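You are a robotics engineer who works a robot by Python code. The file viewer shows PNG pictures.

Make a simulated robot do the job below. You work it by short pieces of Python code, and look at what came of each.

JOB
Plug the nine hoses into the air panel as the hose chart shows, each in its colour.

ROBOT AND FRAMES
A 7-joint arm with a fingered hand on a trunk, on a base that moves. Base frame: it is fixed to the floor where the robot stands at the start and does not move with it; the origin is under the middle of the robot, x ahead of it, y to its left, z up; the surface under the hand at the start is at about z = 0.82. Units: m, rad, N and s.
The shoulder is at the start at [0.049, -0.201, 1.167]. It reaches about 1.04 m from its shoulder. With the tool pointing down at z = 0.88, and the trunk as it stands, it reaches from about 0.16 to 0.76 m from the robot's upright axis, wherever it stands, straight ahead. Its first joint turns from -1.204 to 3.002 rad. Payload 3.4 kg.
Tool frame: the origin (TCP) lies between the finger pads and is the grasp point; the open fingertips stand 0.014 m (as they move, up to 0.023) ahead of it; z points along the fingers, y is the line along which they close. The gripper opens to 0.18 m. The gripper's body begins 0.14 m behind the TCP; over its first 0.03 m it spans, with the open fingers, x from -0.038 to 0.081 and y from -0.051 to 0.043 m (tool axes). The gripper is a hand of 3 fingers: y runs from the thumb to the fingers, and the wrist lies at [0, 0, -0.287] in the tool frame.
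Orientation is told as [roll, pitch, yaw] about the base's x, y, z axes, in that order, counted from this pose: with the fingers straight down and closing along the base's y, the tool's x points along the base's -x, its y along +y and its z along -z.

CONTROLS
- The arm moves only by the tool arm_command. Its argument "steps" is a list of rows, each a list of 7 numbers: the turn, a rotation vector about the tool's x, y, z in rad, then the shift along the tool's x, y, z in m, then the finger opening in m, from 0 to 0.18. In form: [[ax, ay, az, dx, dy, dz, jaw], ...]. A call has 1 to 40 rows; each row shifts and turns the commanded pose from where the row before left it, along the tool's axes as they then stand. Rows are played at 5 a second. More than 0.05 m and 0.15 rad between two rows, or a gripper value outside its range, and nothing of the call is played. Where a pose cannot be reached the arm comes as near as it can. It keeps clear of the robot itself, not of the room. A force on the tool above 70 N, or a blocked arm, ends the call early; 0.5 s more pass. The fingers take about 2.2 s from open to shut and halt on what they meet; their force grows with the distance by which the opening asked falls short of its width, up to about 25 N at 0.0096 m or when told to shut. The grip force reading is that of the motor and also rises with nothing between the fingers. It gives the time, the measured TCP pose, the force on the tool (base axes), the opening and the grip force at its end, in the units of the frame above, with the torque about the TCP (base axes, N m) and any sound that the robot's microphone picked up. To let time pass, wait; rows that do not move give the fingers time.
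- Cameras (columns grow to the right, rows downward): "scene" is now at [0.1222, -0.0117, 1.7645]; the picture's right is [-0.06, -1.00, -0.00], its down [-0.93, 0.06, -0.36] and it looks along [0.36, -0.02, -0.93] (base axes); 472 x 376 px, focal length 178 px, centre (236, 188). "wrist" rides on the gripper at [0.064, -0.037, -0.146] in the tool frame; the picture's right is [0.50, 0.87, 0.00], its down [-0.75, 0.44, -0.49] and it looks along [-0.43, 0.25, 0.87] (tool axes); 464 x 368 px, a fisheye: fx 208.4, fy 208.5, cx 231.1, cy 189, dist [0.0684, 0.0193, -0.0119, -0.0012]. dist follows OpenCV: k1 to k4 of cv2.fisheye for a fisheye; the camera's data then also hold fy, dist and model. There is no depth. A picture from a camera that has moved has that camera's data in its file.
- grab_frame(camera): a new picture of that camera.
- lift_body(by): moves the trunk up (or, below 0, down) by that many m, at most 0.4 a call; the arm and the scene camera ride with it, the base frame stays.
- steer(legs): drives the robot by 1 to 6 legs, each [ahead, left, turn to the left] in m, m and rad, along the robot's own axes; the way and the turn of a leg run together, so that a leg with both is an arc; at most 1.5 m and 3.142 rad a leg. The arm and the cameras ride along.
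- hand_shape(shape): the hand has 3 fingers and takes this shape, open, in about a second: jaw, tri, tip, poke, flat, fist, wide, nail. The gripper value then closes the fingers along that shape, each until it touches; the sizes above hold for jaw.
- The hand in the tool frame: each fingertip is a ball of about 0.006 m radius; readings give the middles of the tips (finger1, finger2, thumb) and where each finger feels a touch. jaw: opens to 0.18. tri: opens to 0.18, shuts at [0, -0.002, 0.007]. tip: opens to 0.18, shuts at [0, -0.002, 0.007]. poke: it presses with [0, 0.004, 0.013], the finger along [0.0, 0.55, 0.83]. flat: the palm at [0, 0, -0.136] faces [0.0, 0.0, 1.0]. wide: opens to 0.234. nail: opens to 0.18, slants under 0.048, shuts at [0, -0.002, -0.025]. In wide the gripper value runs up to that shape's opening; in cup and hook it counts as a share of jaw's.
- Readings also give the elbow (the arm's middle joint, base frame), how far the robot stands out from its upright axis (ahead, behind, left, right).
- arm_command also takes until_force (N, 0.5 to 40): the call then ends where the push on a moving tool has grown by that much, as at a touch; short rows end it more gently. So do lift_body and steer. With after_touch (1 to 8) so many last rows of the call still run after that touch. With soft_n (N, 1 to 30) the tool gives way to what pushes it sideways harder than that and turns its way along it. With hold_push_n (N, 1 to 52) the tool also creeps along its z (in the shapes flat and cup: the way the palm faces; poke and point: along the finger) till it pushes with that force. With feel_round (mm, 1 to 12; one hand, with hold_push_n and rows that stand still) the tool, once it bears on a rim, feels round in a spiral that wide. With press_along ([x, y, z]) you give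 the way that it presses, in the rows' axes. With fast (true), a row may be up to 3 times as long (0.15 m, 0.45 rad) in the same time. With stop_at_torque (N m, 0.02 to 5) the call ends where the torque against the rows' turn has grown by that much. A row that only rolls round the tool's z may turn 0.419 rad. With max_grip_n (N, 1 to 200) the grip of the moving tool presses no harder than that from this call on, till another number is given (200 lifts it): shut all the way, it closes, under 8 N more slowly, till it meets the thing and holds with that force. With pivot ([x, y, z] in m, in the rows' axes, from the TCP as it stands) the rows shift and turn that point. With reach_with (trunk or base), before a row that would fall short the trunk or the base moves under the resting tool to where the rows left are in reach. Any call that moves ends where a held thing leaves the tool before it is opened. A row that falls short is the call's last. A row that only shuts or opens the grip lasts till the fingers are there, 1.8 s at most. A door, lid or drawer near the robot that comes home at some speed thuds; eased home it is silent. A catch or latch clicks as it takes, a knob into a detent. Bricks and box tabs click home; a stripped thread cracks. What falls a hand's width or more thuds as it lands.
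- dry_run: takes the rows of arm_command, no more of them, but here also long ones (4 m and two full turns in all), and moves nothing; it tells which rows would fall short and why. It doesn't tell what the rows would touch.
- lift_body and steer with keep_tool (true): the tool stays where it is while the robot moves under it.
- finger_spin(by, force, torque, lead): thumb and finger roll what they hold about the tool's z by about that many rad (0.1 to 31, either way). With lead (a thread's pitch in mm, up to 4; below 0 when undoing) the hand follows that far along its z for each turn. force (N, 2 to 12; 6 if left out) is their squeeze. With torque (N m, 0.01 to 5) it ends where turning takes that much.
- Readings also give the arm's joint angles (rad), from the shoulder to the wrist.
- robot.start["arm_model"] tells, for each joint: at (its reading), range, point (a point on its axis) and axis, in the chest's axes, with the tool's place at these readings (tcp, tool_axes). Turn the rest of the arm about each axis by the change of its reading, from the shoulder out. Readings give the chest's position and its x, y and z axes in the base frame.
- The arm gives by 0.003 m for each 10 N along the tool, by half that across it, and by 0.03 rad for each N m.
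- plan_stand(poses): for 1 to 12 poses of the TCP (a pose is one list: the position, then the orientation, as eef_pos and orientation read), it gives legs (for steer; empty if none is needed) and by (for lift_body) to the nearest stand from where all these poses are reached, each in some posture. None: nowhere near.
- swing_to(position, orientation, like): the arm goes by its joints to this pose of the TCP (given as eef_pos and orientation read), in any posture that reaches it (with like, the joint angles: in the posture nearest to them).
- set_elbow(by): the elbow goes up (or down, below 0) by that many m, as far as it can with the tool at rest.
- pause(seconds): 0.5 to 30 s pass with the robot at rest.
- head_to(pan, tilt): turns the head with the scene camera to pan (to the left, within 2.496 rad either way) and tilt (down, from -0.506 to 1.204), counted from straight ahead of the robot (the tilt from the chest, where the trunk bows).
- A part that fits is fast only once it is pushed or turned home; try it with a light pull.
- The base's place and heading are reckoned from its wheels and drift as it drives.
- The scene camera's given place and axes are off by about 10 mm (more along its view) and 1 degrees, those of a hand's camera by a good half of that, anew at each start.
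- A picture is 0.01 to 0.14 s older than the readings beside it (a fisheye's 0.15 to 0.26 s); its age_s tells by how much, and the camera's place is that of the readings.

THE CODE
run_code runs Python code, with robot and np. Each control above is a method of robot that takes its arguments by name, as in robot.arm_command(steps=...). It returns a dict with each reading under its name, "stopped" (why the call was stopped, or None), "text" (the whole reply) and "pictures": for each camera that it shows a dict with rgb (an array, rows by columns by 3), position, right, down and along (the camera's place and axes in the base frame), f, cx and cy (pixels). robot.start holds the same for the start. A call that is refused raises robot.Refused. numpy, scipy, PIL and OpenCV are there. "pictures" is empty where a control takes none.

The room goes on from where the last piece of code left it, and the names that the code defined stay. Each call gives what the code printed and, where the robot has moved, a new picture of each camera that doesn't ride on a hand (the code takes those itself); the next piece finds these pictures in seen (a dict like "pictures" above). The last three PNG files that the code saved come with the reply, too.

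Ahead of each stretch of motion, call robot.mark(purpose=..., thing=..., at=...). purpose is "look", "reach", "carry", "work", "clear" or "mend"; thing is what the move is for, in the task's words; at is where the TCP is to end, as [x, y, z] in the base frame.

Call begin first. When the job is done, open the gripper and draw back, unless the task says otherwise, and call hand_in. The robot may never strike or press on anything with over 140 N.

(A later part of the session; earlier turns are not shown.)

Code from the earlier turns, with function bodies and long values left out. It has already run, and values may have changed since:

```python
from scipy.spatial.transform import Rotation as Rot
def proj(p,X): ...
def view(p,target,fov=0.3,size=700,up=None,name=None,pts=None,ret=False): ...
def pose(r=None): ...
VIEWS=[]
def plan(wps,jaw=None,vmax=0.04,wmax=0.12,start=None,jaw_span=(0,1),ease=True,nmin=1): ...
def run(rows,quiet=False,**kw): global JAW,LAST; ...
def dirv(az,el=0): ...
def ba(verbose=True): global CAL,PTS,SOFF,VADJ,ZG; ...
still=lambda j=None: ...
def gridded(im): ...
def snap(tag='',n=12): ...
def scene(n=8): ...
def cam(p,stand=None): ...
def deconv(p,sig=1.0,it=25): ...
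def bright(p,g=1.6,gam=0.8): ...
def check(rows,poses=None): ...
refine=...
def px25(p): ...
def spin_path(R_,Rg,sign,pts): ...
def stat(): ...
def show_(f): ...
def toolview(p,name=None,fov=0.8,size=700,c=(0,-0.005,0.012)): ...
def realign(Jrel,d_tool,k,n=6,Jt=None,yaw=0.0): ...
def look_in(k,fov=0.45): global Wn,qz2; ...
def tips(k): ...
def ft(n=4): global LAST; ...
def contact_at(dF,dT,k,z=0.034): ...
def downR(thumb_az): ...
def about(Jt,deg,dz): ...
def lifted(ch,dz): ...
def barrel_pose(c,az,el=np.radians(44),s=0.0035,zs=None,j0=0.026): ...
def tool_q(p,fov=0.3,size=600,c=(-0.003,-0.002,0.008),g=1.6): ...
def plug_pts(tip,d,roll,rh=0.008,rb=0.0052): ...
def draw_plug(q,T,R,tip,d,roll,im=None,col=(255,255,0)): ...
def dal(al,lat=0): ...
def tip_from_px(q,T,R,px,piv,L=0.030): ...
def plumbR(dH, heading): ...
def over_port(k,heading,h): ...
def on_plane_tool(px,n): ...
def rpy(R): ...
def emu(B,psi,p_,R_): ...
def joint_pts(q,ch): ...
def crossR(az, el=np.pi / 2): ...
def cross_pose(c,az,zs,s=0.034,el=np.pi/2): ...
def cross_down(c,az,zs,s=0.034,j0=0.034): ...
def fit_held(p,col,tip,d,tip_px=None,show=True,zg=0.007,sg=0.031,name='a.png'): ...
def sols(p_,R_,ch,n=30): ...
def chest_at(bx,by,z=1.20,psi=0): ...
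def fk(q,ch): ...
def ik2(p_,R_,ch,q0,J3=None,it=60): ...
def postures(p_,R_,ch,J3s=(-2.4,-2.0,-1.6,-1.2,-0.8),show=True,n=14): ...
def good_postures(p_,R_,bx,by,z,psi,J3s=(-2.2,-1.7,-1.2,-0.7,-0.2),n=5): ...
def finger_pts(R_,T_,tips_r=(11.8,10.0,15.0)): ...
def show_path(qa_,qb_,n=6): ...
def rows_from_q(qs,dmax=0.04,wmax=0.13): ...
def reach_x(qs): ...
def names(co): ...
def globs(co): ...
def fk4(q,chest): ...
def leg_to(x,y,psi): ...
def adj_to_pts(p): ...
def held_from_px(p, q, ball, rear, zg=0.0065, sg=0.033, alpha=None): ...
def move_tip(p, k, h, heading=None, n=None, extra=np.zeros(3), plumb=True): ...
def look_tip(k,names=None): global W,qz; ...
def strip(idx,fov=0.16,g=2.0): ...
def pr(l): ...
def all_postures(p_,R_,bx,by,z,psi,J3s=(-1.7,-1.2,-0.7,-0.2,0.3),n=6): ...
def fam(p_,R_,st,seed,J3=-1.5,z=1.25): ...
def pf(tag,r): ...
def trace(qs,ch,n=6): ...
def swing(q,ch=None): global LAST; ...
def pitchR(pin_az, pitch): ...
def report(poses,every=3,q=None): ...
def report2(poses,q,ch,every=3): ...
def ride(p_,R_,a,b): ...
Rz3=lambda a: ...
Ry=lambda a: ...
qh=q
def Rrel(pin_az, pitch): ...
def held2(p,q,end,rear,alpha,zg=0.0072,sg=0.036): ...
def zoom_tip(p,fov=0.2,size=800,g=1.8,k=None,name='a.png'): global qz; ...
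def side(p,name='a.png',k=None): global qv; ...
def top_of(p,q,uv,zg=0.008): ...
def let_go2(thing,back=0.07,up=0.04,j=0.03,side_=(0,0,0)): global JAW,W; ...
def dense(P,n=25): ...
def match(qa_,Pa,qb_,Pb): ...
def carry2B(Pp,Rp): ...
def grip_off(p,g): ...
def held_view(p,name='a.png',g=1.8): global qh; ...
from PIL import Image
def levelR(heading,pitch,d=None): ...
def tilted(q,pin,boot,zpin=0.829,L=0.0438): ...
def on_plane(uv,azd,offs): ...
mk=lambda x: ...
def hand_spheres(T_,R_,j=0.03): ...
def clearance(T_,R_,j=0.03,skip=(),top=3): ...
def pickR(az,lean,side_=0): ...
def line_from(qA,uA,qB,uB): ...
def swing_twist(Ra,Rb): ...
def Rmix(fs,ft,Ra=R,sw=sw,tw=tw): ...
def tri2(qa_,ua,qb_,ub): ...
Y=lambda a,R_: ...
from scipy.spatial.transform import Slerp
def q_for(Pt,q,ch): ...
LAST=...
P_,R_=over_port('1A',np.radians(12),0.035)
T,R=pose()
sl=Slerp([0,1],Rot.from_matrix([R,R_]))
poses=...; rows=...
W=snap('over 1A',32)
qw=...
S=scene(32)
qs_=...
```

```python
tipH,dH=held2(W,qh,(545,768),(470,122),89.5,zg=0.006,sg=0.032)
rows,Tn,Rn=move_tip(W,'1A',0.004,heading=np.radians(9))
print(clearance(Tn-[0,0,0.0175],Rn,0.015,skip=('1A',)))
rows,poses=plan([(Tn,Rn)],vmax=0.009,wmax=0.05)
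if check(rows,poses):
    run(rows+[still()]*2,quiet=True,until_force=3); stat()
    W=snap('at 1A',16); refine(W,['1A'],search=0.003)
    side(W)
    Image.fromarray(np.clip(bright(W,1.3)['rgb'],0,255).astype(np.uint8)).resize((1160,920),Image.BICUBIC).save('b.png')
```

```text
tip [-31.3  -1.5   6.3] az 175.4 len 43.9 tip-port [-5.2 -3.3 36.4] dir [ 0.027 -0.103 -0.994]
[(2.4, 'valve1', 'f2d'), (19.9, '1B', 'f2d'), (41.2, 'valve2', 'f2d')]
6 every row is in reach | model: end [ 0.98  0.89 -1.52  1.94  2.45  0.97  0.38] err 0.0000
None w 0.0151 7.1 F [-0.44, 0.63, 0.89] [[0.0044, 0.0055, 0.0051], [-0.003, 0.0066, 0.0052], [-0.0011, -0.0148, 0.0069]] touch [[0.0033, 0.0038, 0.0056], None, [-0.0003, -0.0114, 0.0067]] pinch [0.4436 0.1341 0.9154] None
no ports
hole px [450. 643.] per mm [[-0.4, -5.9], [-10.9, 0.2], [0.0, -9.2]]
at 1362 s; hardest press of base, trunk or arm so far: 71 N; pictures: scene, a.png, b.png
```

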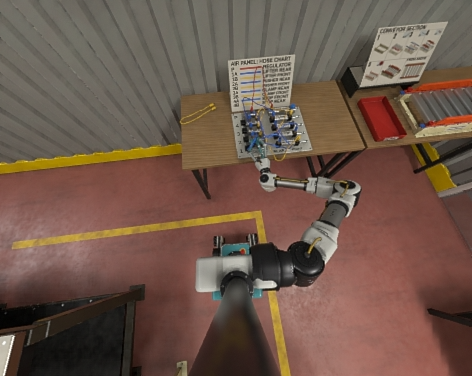

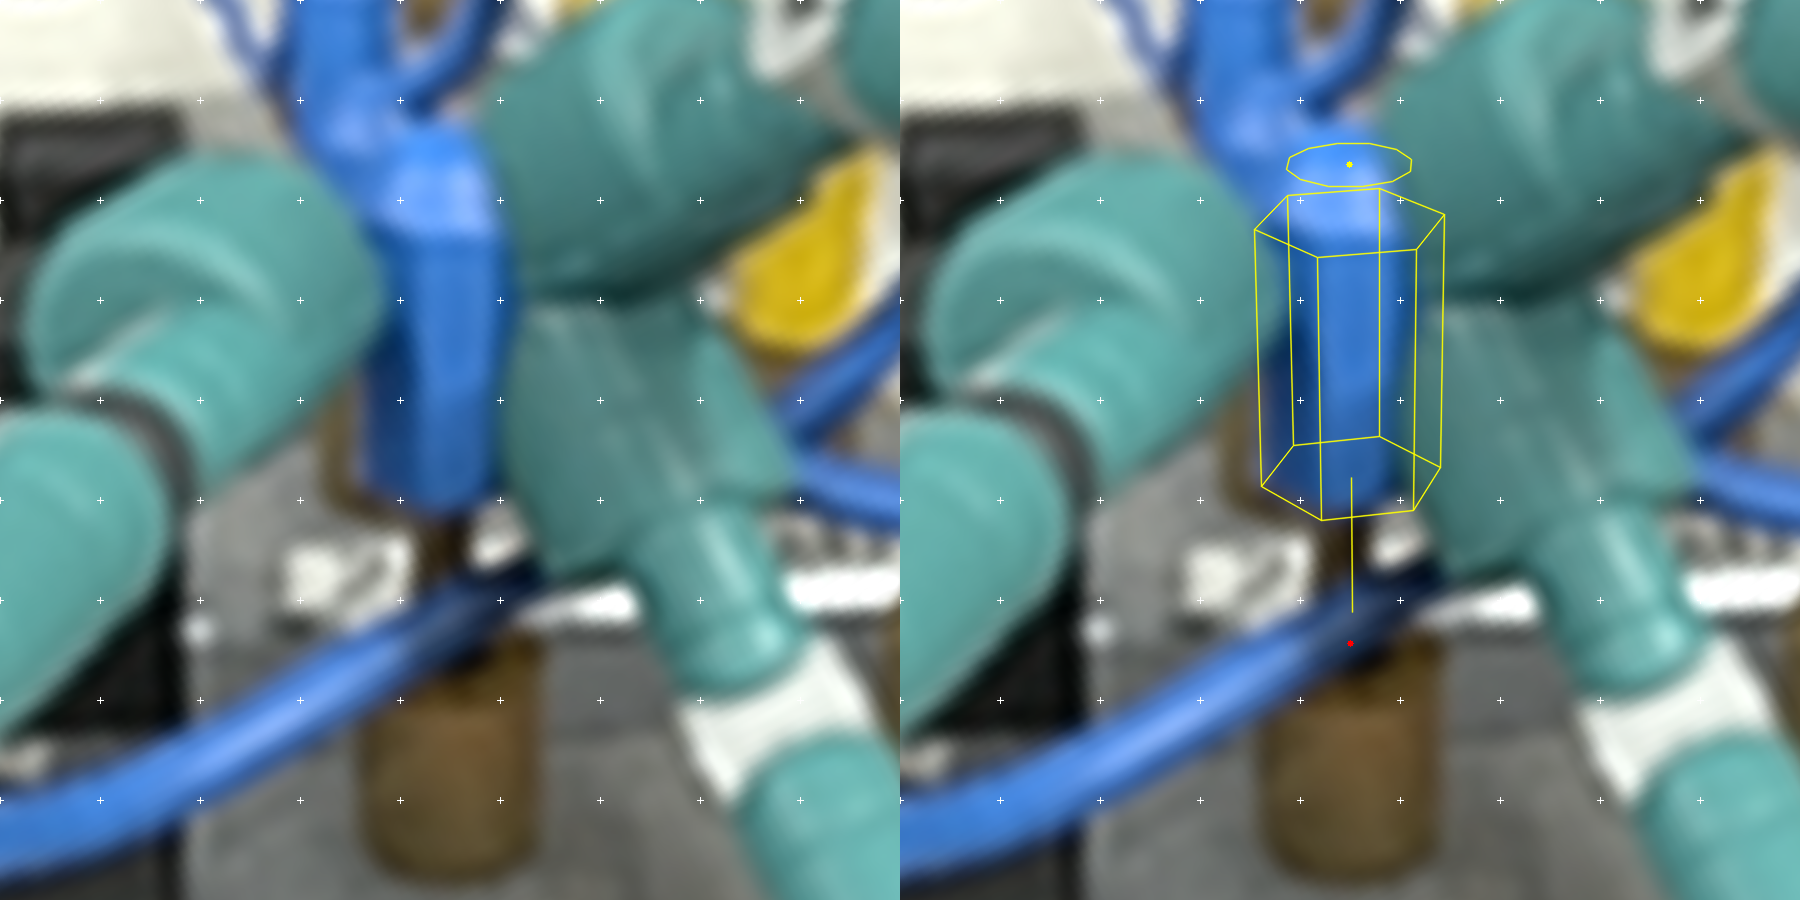

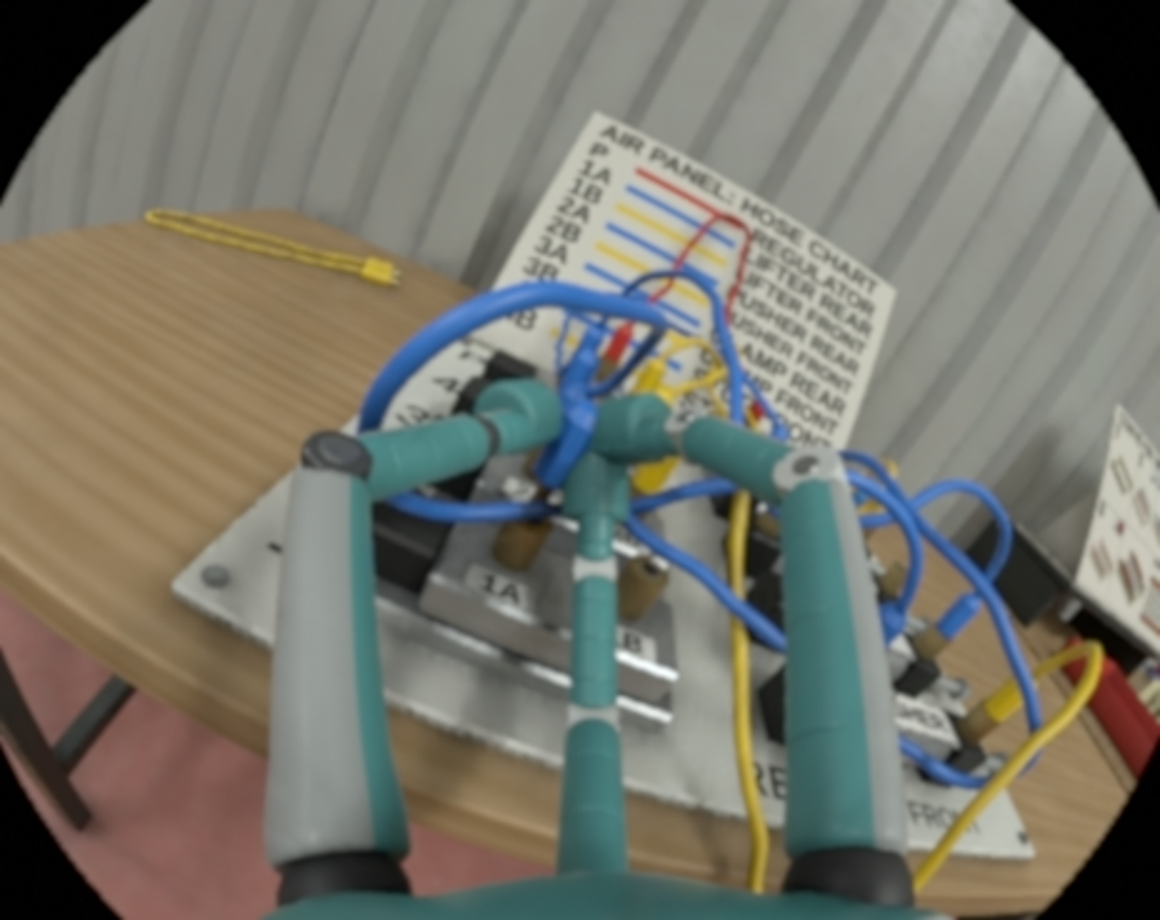

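```python
W=snap('at 1A',32); zoom_tip(W,g=2.3,fov=0.3); print(LAST['gripper_width'],LAST['grasp_force'],LAST['touch'])
```

```text
hole px [400. 494.] per mm [[-0.5, -7.4], [-13.6, 0.3], [0.0, -11.5]] ray [ 0.86 -0.03 -0.51]
0.0151 7.1 [[0.0033, 0.0038, 0.0056], None, [-0.0003, -0.0114, 0.0067]]
at 1362 s; hardest press of base, trunk or arm so far: 71 N; pictures: a.png
```

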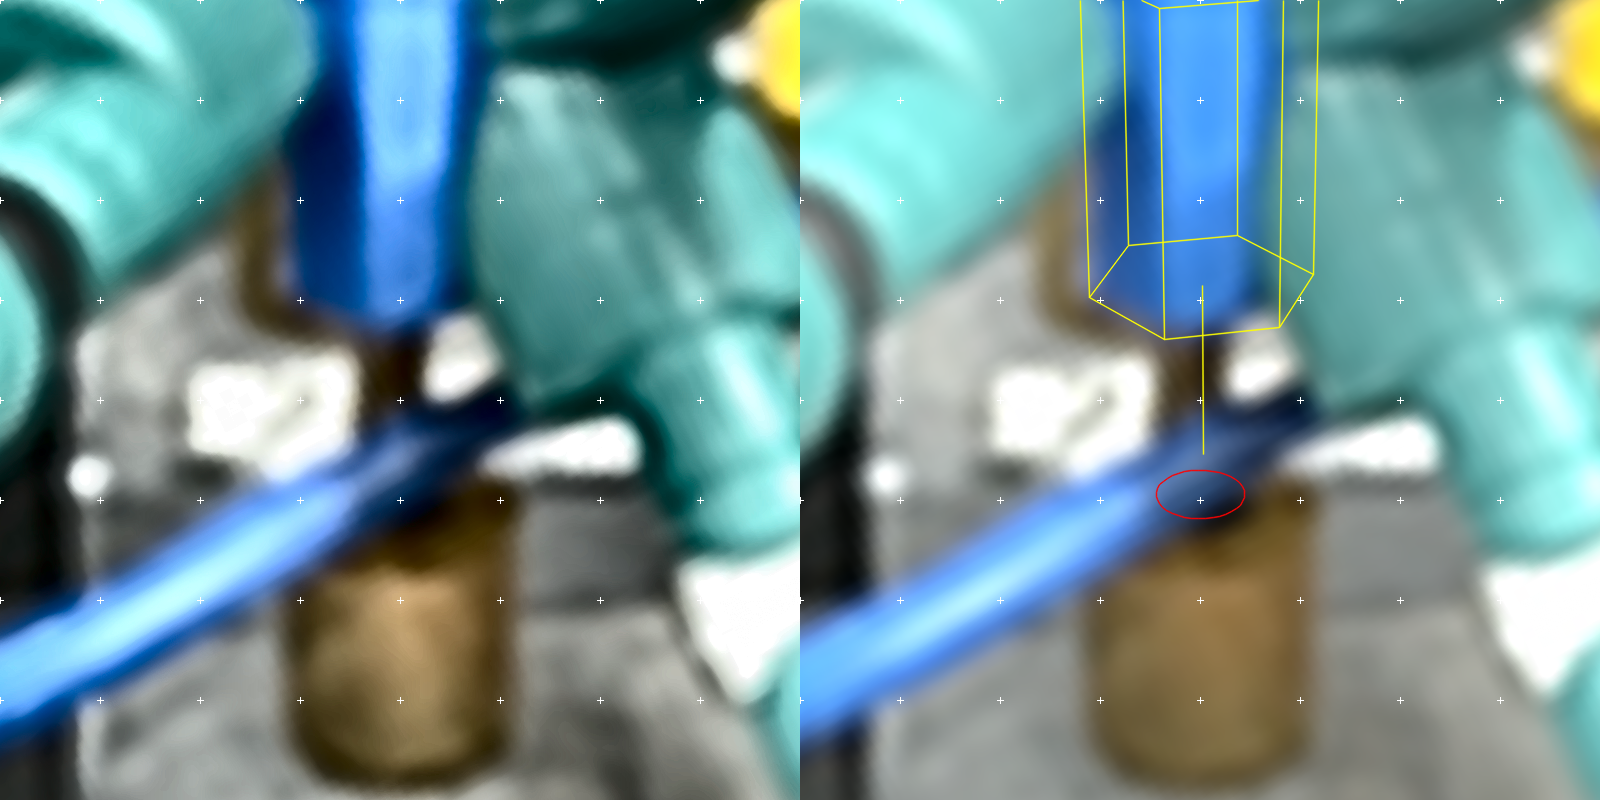

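```python
robot.mark(purpose='mend',thing='blue hose for valve port 1A, led round the 2A loop',at=[0.44,0.135,0.92])
T,R=pose()
Rup=Rot.from_rotvec(dirv(np.radians(100))*np.radians(-7)).as_matrix()@R
rows,poses=plan([(T+[-0.003,-0.005,0.05],R),(np.array([0.445,0.125,1.07]),R),(np.array([0.47,0.15,1.17]),Rup)],vmax=0.028); report(poses)
if check(rows,poses):
    run(rows+[still()]*2,quiet=True); stat(); print(LAST['joint angles'],LAST['elbow'])
    W=snap('up again',16)
    qw=view(bright(deconv(cam(W),0.9,12),1.4),[0.50,0.08,0.98],fov=1.5,size=1100,up=[0,0,1],ret=True)
    Image.fromarray(gridded(qw['rgb'])).save('a.png')
    S=scene(16)
    qs_=view(bright(deconv(cam(S),0.8,15),1.3),[0.48,0.05,0.98],fov=0.5,size=1100,ret=True)
    Image.fromarray(gridded(qs_['rgb'])).save('b.png')
```

```text
0 tcp [0.44, 0.13, 0.93] q [1.15, 0.88, -1.72, 1.96, 2.47, 1.05, 0.45] e0.000 el [-0.0, -0.19, 1.12] fe [0.15, 0.13, 1.03] w [0.21, 0.09, 0.93]
3 tcp [0.44, 0.13, 1.0] q [1.18, 0.97, -1.57, 2.08, 2.64, 1.0, 0.29] e0.000 el [-0.02, -0.21, 1.14] fe [0.15, 0.1, 1.11] w [0.21, 0.09, 1.0]
6 tcp [0.45, 0.13, 1.07] q [1.3, 1.01, -1.51, 2.13, 2.85, 0.96, 0.17] e0.000 el [-0.02, -0.22, 1.18] fe [0.16, 0.09, 1.18] w [0.22, 0.09, 1.07]
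9 tcp [0.46, 0.14, 1.14] q [1.41, 0.98, -1.5, 2.12, 2.86, 0.99, 0.15] e0.015 el [-0.0, -0.21, 1.2] fe [0.17, 0.1, 1.23] w [0.23, 0.1, 1.13]
11 tcp [0.47, 0.15, 1.17] q [1.47, 0.95, -1.52, 2.11, 2.86, 1.0, 0.16] e0.020 el [0.01, -0.2, 1.21] fe [0.17, 0.11, 1.25] w [0.24, 0.11, 1.15]
12 every row is in reach | model: end [ 1.47  0.95 -1.52  2.11  2.86  1.    0.16] err 0.0204
None w 0.0153 7.9 F [-0.5, 0.4, -0.8] [[0.0045, 0.0059, 0.0055], [-0.0035, 0.0066, 0.0048], [-0.0003, -0.0142, 0.0074]] touch [[0.0029, 0.0045, 0.0062], [-0.0021, 0.0051, 0.0053], [-0.0003, -0.0109, 0.0066]] pinch [0.4738 0.1451 1.1572] None
[1.871, 0.869, -2.005, 2.131, 2.887, 1.124, 0.449] [0.0238, -0.1837, 1.2883]
at 1365 s; hardest press of base, trunk or arm so far: 71 N; pictures: scene, a.png, b.png
```

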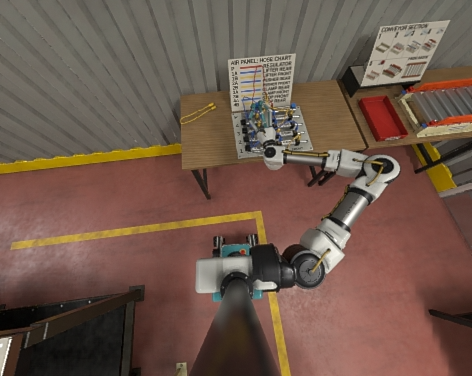

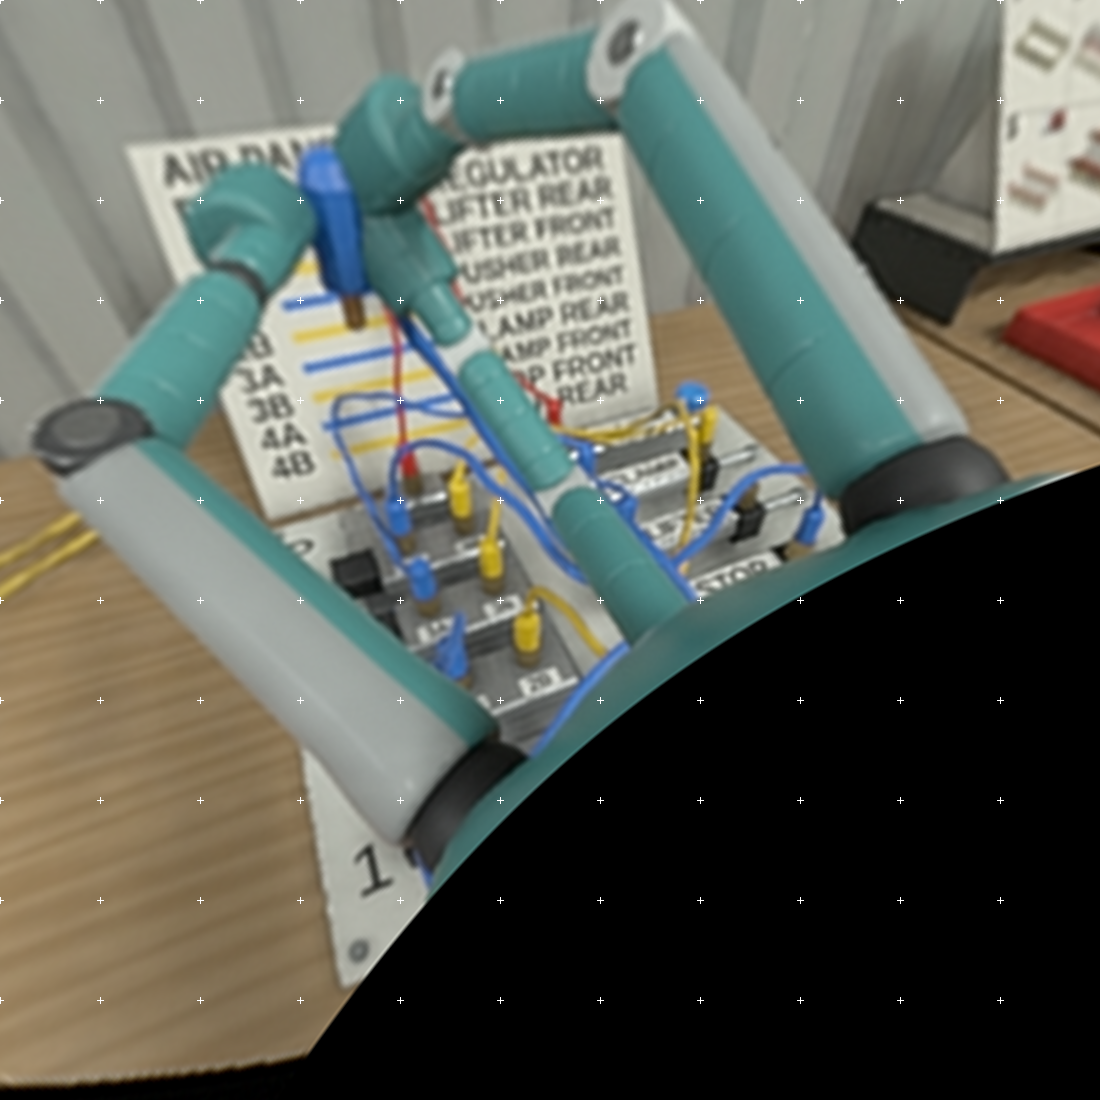

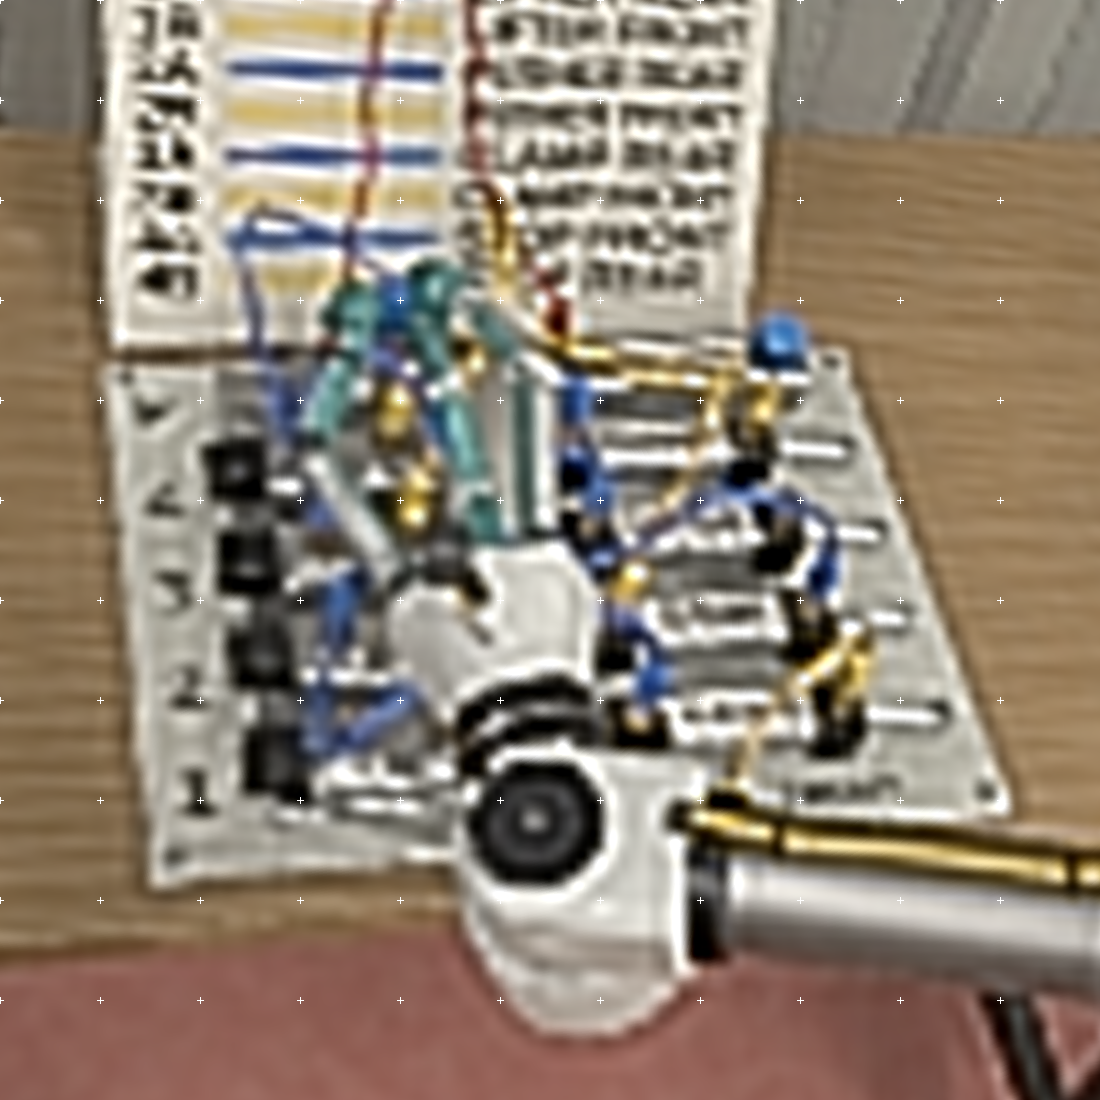

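```python
T,R=pose()
def lev(hd,pt=0): return Rot.from_rotvec(dirv(np.radians(hd+90))*np.radians(pt)).as_matrix()@plumbR(dH,np.radians(hd))
rows,poses=plan([(np.array([0.52,0.25,1.15]),lev(14,-8)),(np.array([0.54,0.35,1.07]),lev(18,-6))],vmax=0.025); report(poses)
if check(rows,poses):
    run(rows+[still()]*2,quiet=True); stat(); print(LAST['joint angles'],LAST['elbow'])
    W=snap('left',16)
    qw=view(bright(deconv(cam(W),0.9,12),1.4),[0.52,0.10,0.95],fov=1.4,size=1100,up=[0,0,1],ret=True)
    Image.fromarray(gridded(qw['rgb'])).save('a.png')
    S=scene(16)
    qs_=view(bright(deconv(cam(S),0.8,15),1.3),[0.48,0.1,0.96],fov=0.55,size=1100,ret=True)
    Image.fromarray(gridded(qs_['rgb'])).save('b.png')
```

```text
0 tcp [0.47, 0.15, 1.16] q [1.8, 0.88, -1.93, 2.11, 2.86, 1.08, 0.41] e0.010 el [0.02, -0.19, 1.27] fe [0.17, 0.14, 1.23] w [0.24, 0.11, 1.13]
3 tcp [0.5, 0.2, 1.16] q [1.64, 0.78, -1.74, 1.98, 2.86, 1.03, 0.32] e0.003 el [0.05, -0.16, 1.24] fe [0.2, 0.17, 1.23] w [0.28, 0.16, 1.13]
6 tcp [0.52, 0.27, 1.15] q [1.52, 0.65, -1.62, 1.86, 2.84, 0.97, 0.26] e0.000 el [0.08, -0.12, 1.2] fe [0.23, 0.21, 1.22] w [0.3, 0.21, 1.12]
9 tcp [0.54, 0.32, 1.11] q [1.39, 0.54, -1.53, 1.75, 2.78, 0.92, 0.21] e0.000 el [0.1, -0.08, 1.16] fe [0.25, 0.25, 1.18] w [0.32, 0.25, 1.08]
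12 tcp [0.54, 0.35, 1.07] q [1.27, 0.47, -1.45, 1.67, 2.71, 0.88, 0.17] e0.000 el [0.1, -0.05, 1.12] fe [0.26, 0.27, 1.15] w [0.32, 0.28, 1.05]
13 every row is in reach | model: end [ 1.27  0.47 -1.45  1.67  2.71  0.88  0.17] err 0.0097
None w 0.0153 8.3 F [-0.05, -0.09, -0.65] [[0.0045, 0.0059, 0.0055], [-0.0035, 0.007, 0.0045], [-0.0003, -0.0142, 0.0074]] touch [[0.0034, 0.0048, 0.0057], [-0.0023, 0.0051, 0.005], [-0.0005, -0.011, 0.0057]] pinch [0.547  0.3531 1.0685] None
[1.559, 0.391, -1.868, 1.663, 2.754, 1.045, 0.506] [0.1254, -0.027, 1.2161]
at 1368 s; hardest press of base, trunk or arm so far: 71 N; pictures: scene, a.png, b.png
```

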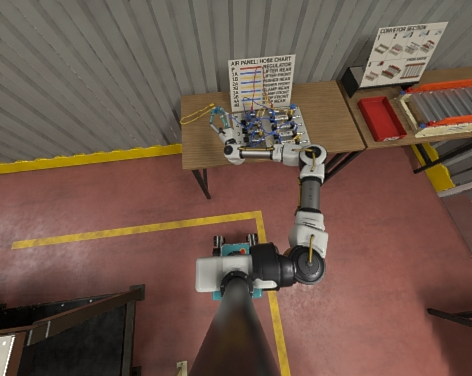

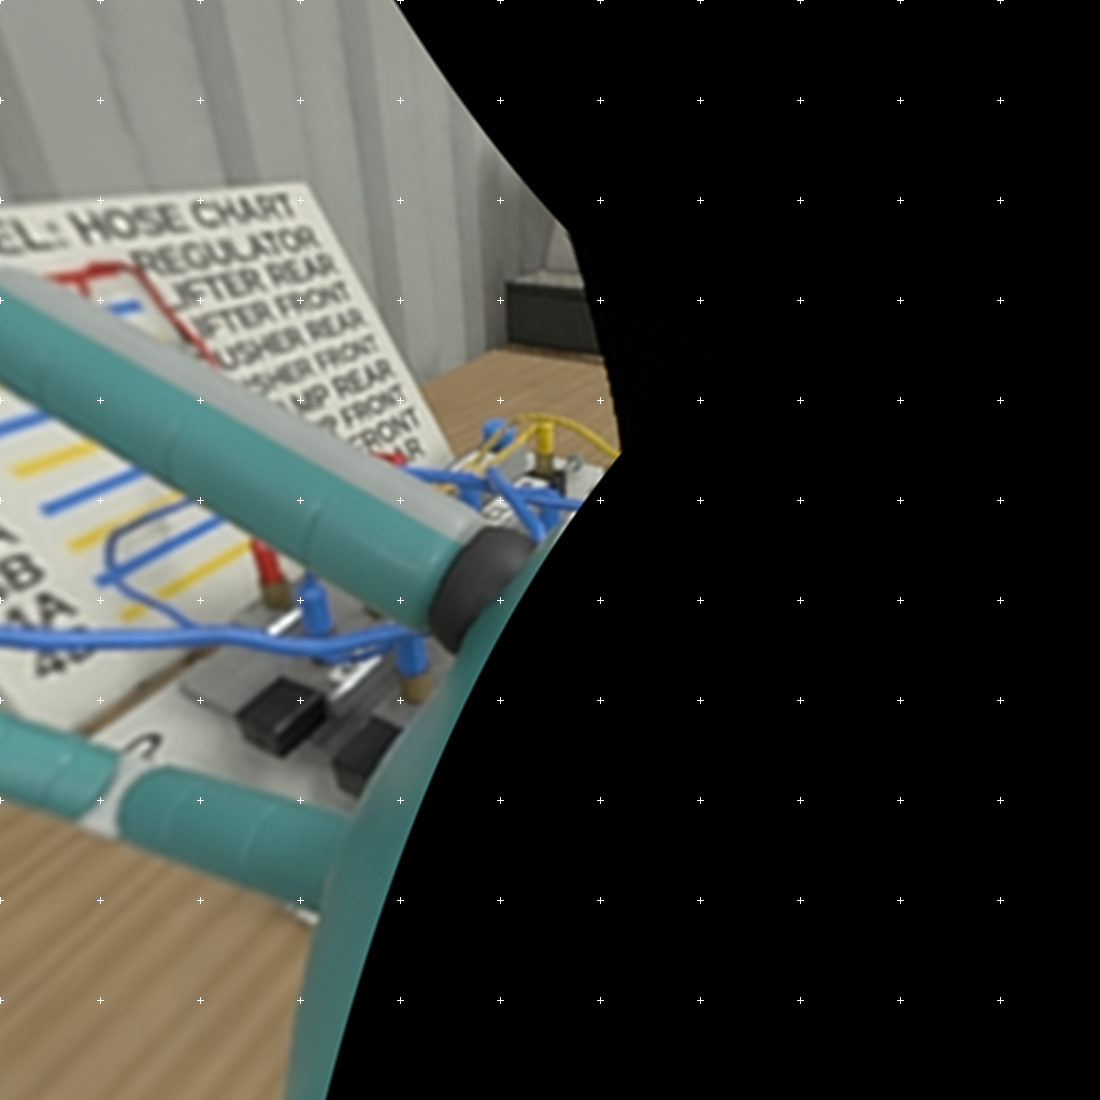

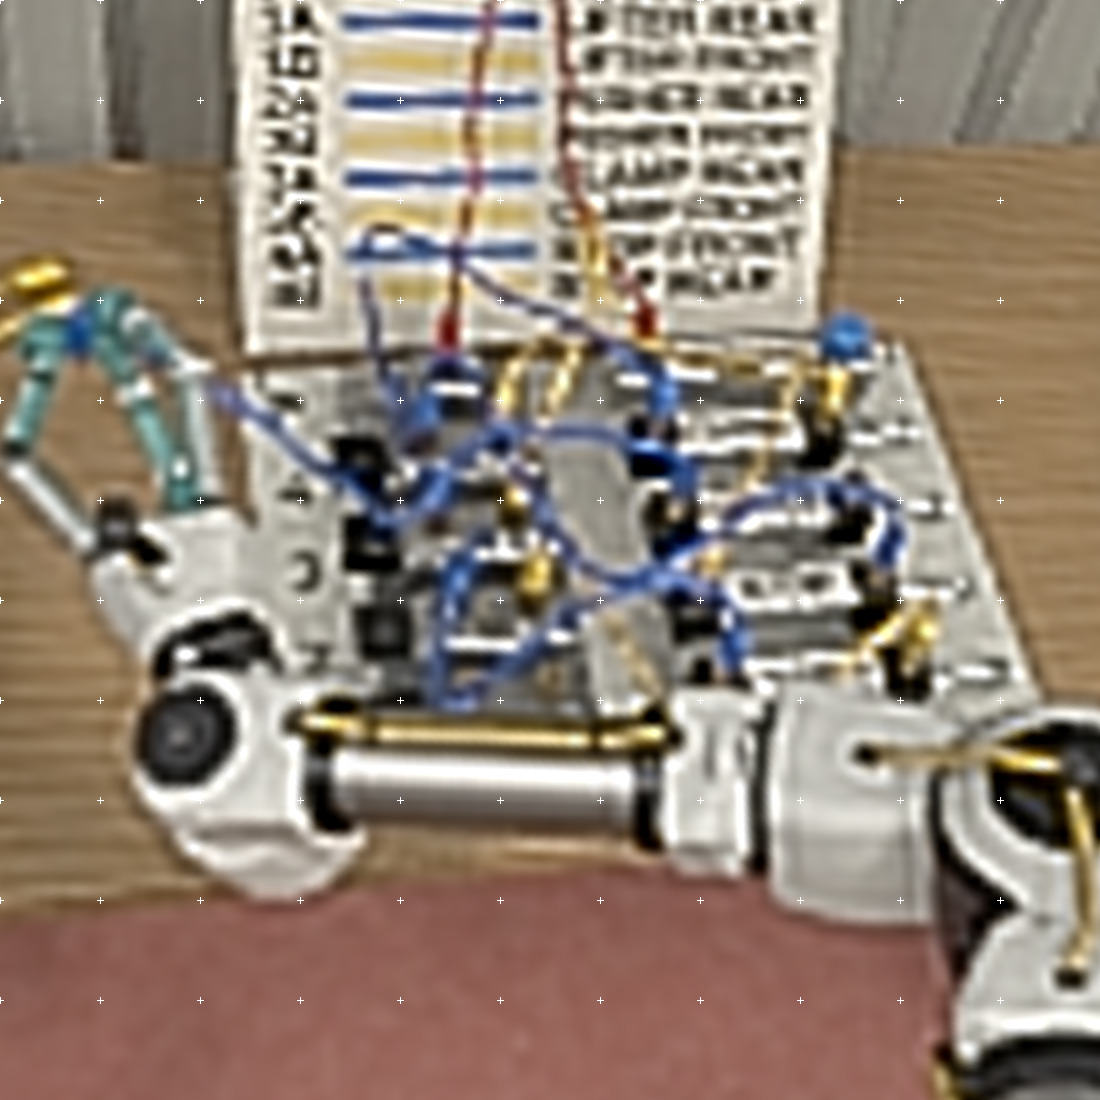

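```python
Wup=[v for v in VIEWS if v['tag']=='up again'][-1]
qu=view(bright(deconv(cam(Wup),0.9,12),1.4),[0.50,0.08,0.98],fov=1.5,size=1100,up=[0,0,1],ret=True)
print('1A px',proj(qs_,PTS['1A']).round(),'1B',proj(qs_,PTS['1B']).round(),'2A top',proj(qs_,PTS['2A']+[0,0,0.029]).round(),'PR top',proj(qs_,PTS['PR']+[0,0,0.029]).round())
loop=[(460,570),(447,620),(440,680),(455,702),(490,680),(560,615),(610,590),(660,575),(710,590),(738,640)]
match(qu,[(625,650),(590,685),(560,720),(535,750),(425,870),(458,620),(440,655)],qs_,loop)
```

```text
1A px [476. 680.] 1B [558. 675.] 2A top [465. 560.] PR top [742. 637.]
[625 650] [([0.412, 0.081, 1.013], np.float64(0.0))]
[590 685] [([0.405, 0.099, 1.009], np.float64(0.0))]
[560 720] [([0.399, 0.113, 1.0], np.float64(0.0))]
[535 750] [([0.403, 0.123, 0.973], np.float64(0.001))]
[425 870] [([0.37, 0.174, 0.987], np.float64(0.0))]
[458 620] [([0.633, 0.121, 0.763], np.float64(0.015))]
[440 655] [([0.494, 0.148, 0.925], np.float64(0.002))]
at 1368 s; hardest press of base, trunk or arm so far: 71 N; pictures: none, as the robot has not moved
```

```python
robot.mark(purpose='carry',thing='blue hose plug for valve port 1A',at=[0.437,0.133,0.92])
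wps=[(np.array([0.49,0.33,0.97]),lev(18,-2)),(np.array([0.39,0.27,0.927]),lev(18)),(np.array([0.347,0.20,0.917]),lev(17)),(np.array([0.35,0.14,0.917]),lev(14))]
rows,poses=plan(wps,vmax=0.025); report(poses)
if check(rows,poses):
    run(rows+[still()]*2,quiet=True); stat(); print(LAST['joint angles'],LAST['elbow'])
    W=snap('front 1A',16); refine(W,['1A','1B'],search=0.004)
    qw=view(bright(deconv(cam(W),0.9,12),1.4),[0.45,0.12,0.93],fov=1.3,size=1100,up=[0,0,1],ret=True)
    Image.fromarray(gridded(qw['rgb'])).save('a.png')
    S=scene(16)
    qs_=view(bright(deconv(cam(S),0.8,15),1.3),[0.45,0.1,0.94],fov=0.45,size=1100,ret=True)
    Image.fromarray(gridded(qs_['rgb'])).save('b.png')
```

```text
0 tcp [0.54, 0.35, 1.06] q [1.48, 0.42, -1.78, 1.65, 2.72, 1.0, 0.45] e0.000 el [0.12, -0.04, 1.19] fe [0.25, 0.3, 1.14] w [0.32, 0.28, 1.04]
3 tcp [0.51, 0.34, 1.0] q [1.25, 0.47, -1.61, 1.69, 2.61, 0.95, 0.32] e0.000 el [0.09, -0.05, 1.12] fe [0.23, 0.28, 1.09] w [0.29, 0.27, 0.99]
6 tcp [0.47, 0.32, 0.95] q [1.08, 0.56, -1.52, 1.81, 2.55, 0.96, 0.24] e0.000 el [0.06, -0.09, 1.07] fe [0.19, 0.25, 1.06] w [0.25, 0.25, 0.95]
9 tcp [0.41, 0.29, 0.93] q [0.94, 0.69, -1.46, 1.98, 2.48, 0.98, 0.19] e0.000 el [0.01, -0.13, 1.05] fe [0.13, 0.21, 1.04] w [0.19, 0.21, 0.93]
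12 tcp [0.36, 0.23, 0.92] q [0.81, 0.84, -1.42, 2.12, 2.4, 0.98, 0.21] e0.000 el [-0.04, -0.17, 1.05] fe [0.08, 0.16, 1.03] w [0.14, 0.17, 0.92]
15 tcp [0.35, 0.17, 0.92] q [0.74, 0.98, -1.37, 2.17, 2.33, 0.94, 0.28] e0.000 el [-0.08, -0.21, 1.06] fe [0.07, 0.11, 1.03] w [0.12, 0.11, 0.92]
17 tcp [0.35, 0.14, 0.92] q [0.71, 1.02, -1.34, 2.17, 2.32, 0.92, 0.31] e0.000 el [-0.09, -0.22, 1.07] fe [0.07, 0.1, 1.03] w [0.12, 0.08, 0.92]
18 every row is in reach | model: end [ 0.71  1.02 -1.34  2.17  2.32  0.92  0.31] err 0.0000
None w 0.0153 7.7 F [-0.1, -0.07, -0.68] [[0.0045, 0.0059, 0.0055], [-0.0036, 0.007, 0.0038], [-0.0003, -0.0142, 0.0074]] touch [[0.0032, 0.0054, 0.0054], [-0.0013, 0.0046, 0.0046], [-0.0001, -0.0099, 0.006]] pinch [0.3548 0.1424 0.9166] None
[1.342, 0.918, -2.105, 2.18, 2.363, 1.246, 0.576] [0.0009, -0.1989, 1.1586]
no ports
at 1372 s; hardest press of base, trunk or arm so far: 71 N; pictures: scene, a.png, b.png
```

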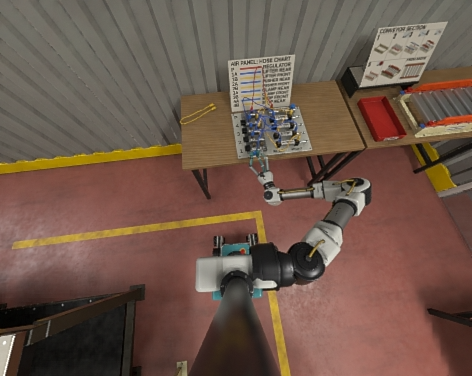

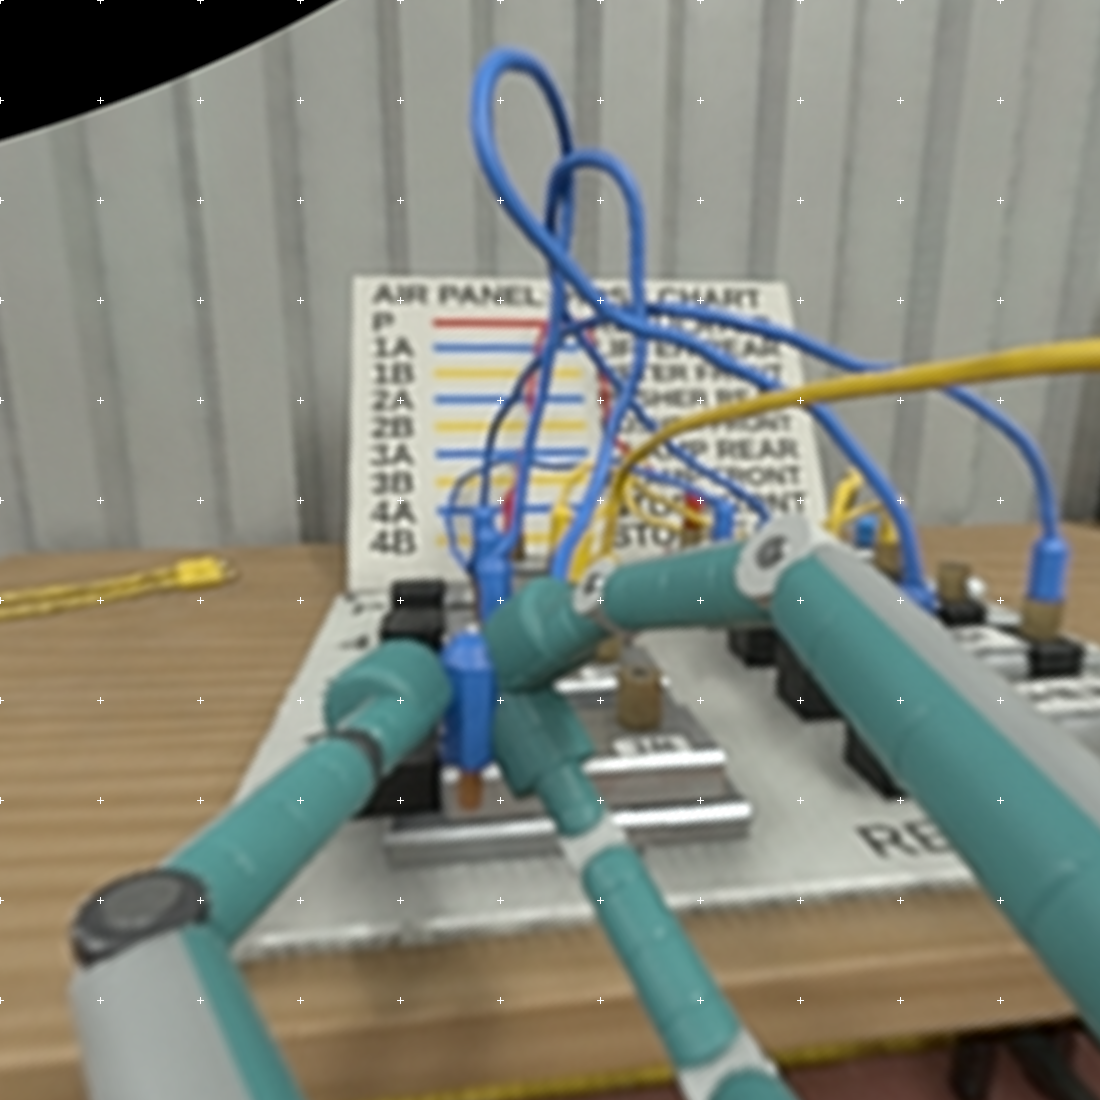

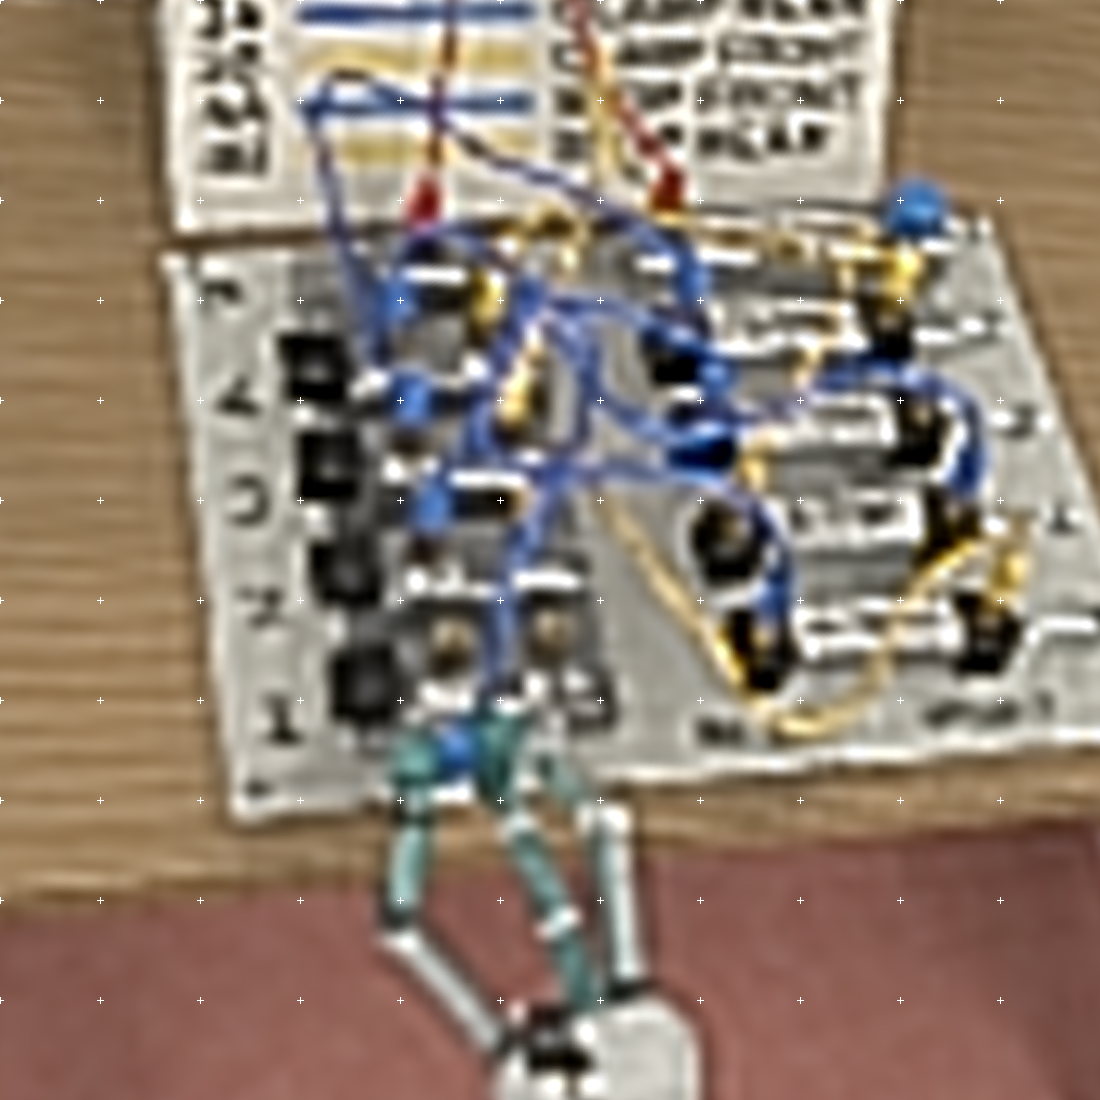

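```python
P_,R_=over_port('1A',np.radians(10),0.008)
rows,poses=plan([(P_+[-0.04,0.002,0.002],R_),(P_,R_)],vmax=0.016)
if check(rows,poses):
    run(rows+[still()]*2,quiet=True); stat()
    W=snap('over 1A',24); refine(W,['1A','1B'],search=0.003)
    side(W)
    Image.fromarray(np.clip(bright(W,1.3)['rgb'],0,255).astype(np.uint8)).resize((1160,920),Image.BICUBIC).save('b.png')
```

```text
8 every row is in reach | model: end [ 1.    0.9  -1.54  1.94  2.44  0.96  0.4 ] err 0.0000
None w 0.0153 7.7 F [-0.33, 0.3, -0.32] [[0.0045, 0.0059, 0.0055], [-0.0036, 0.007, 0.0038], [-0.0003, -0.0142, 0.0074]] touch [[0.0036, 0.0049, 0.0065], [-0.0023, 0.0046, 0.0052], [-0.0002, -0.0116, 0.0063]] pinch [0.4439 0.1352 0.9195] None
ports ['1A'] adj [-0.3 -1.1 -0.4 -0.4  0.5 -0.6] rms px 0.06
hole px [450. 638.] per mm [[-0.3, -6.0], [-10.8, 0.2], [0.0, -9.0]]
at 1375 s; hardest press of base, trunk or arm so far: 71 N; pictures: scene, a.png, b.png
```

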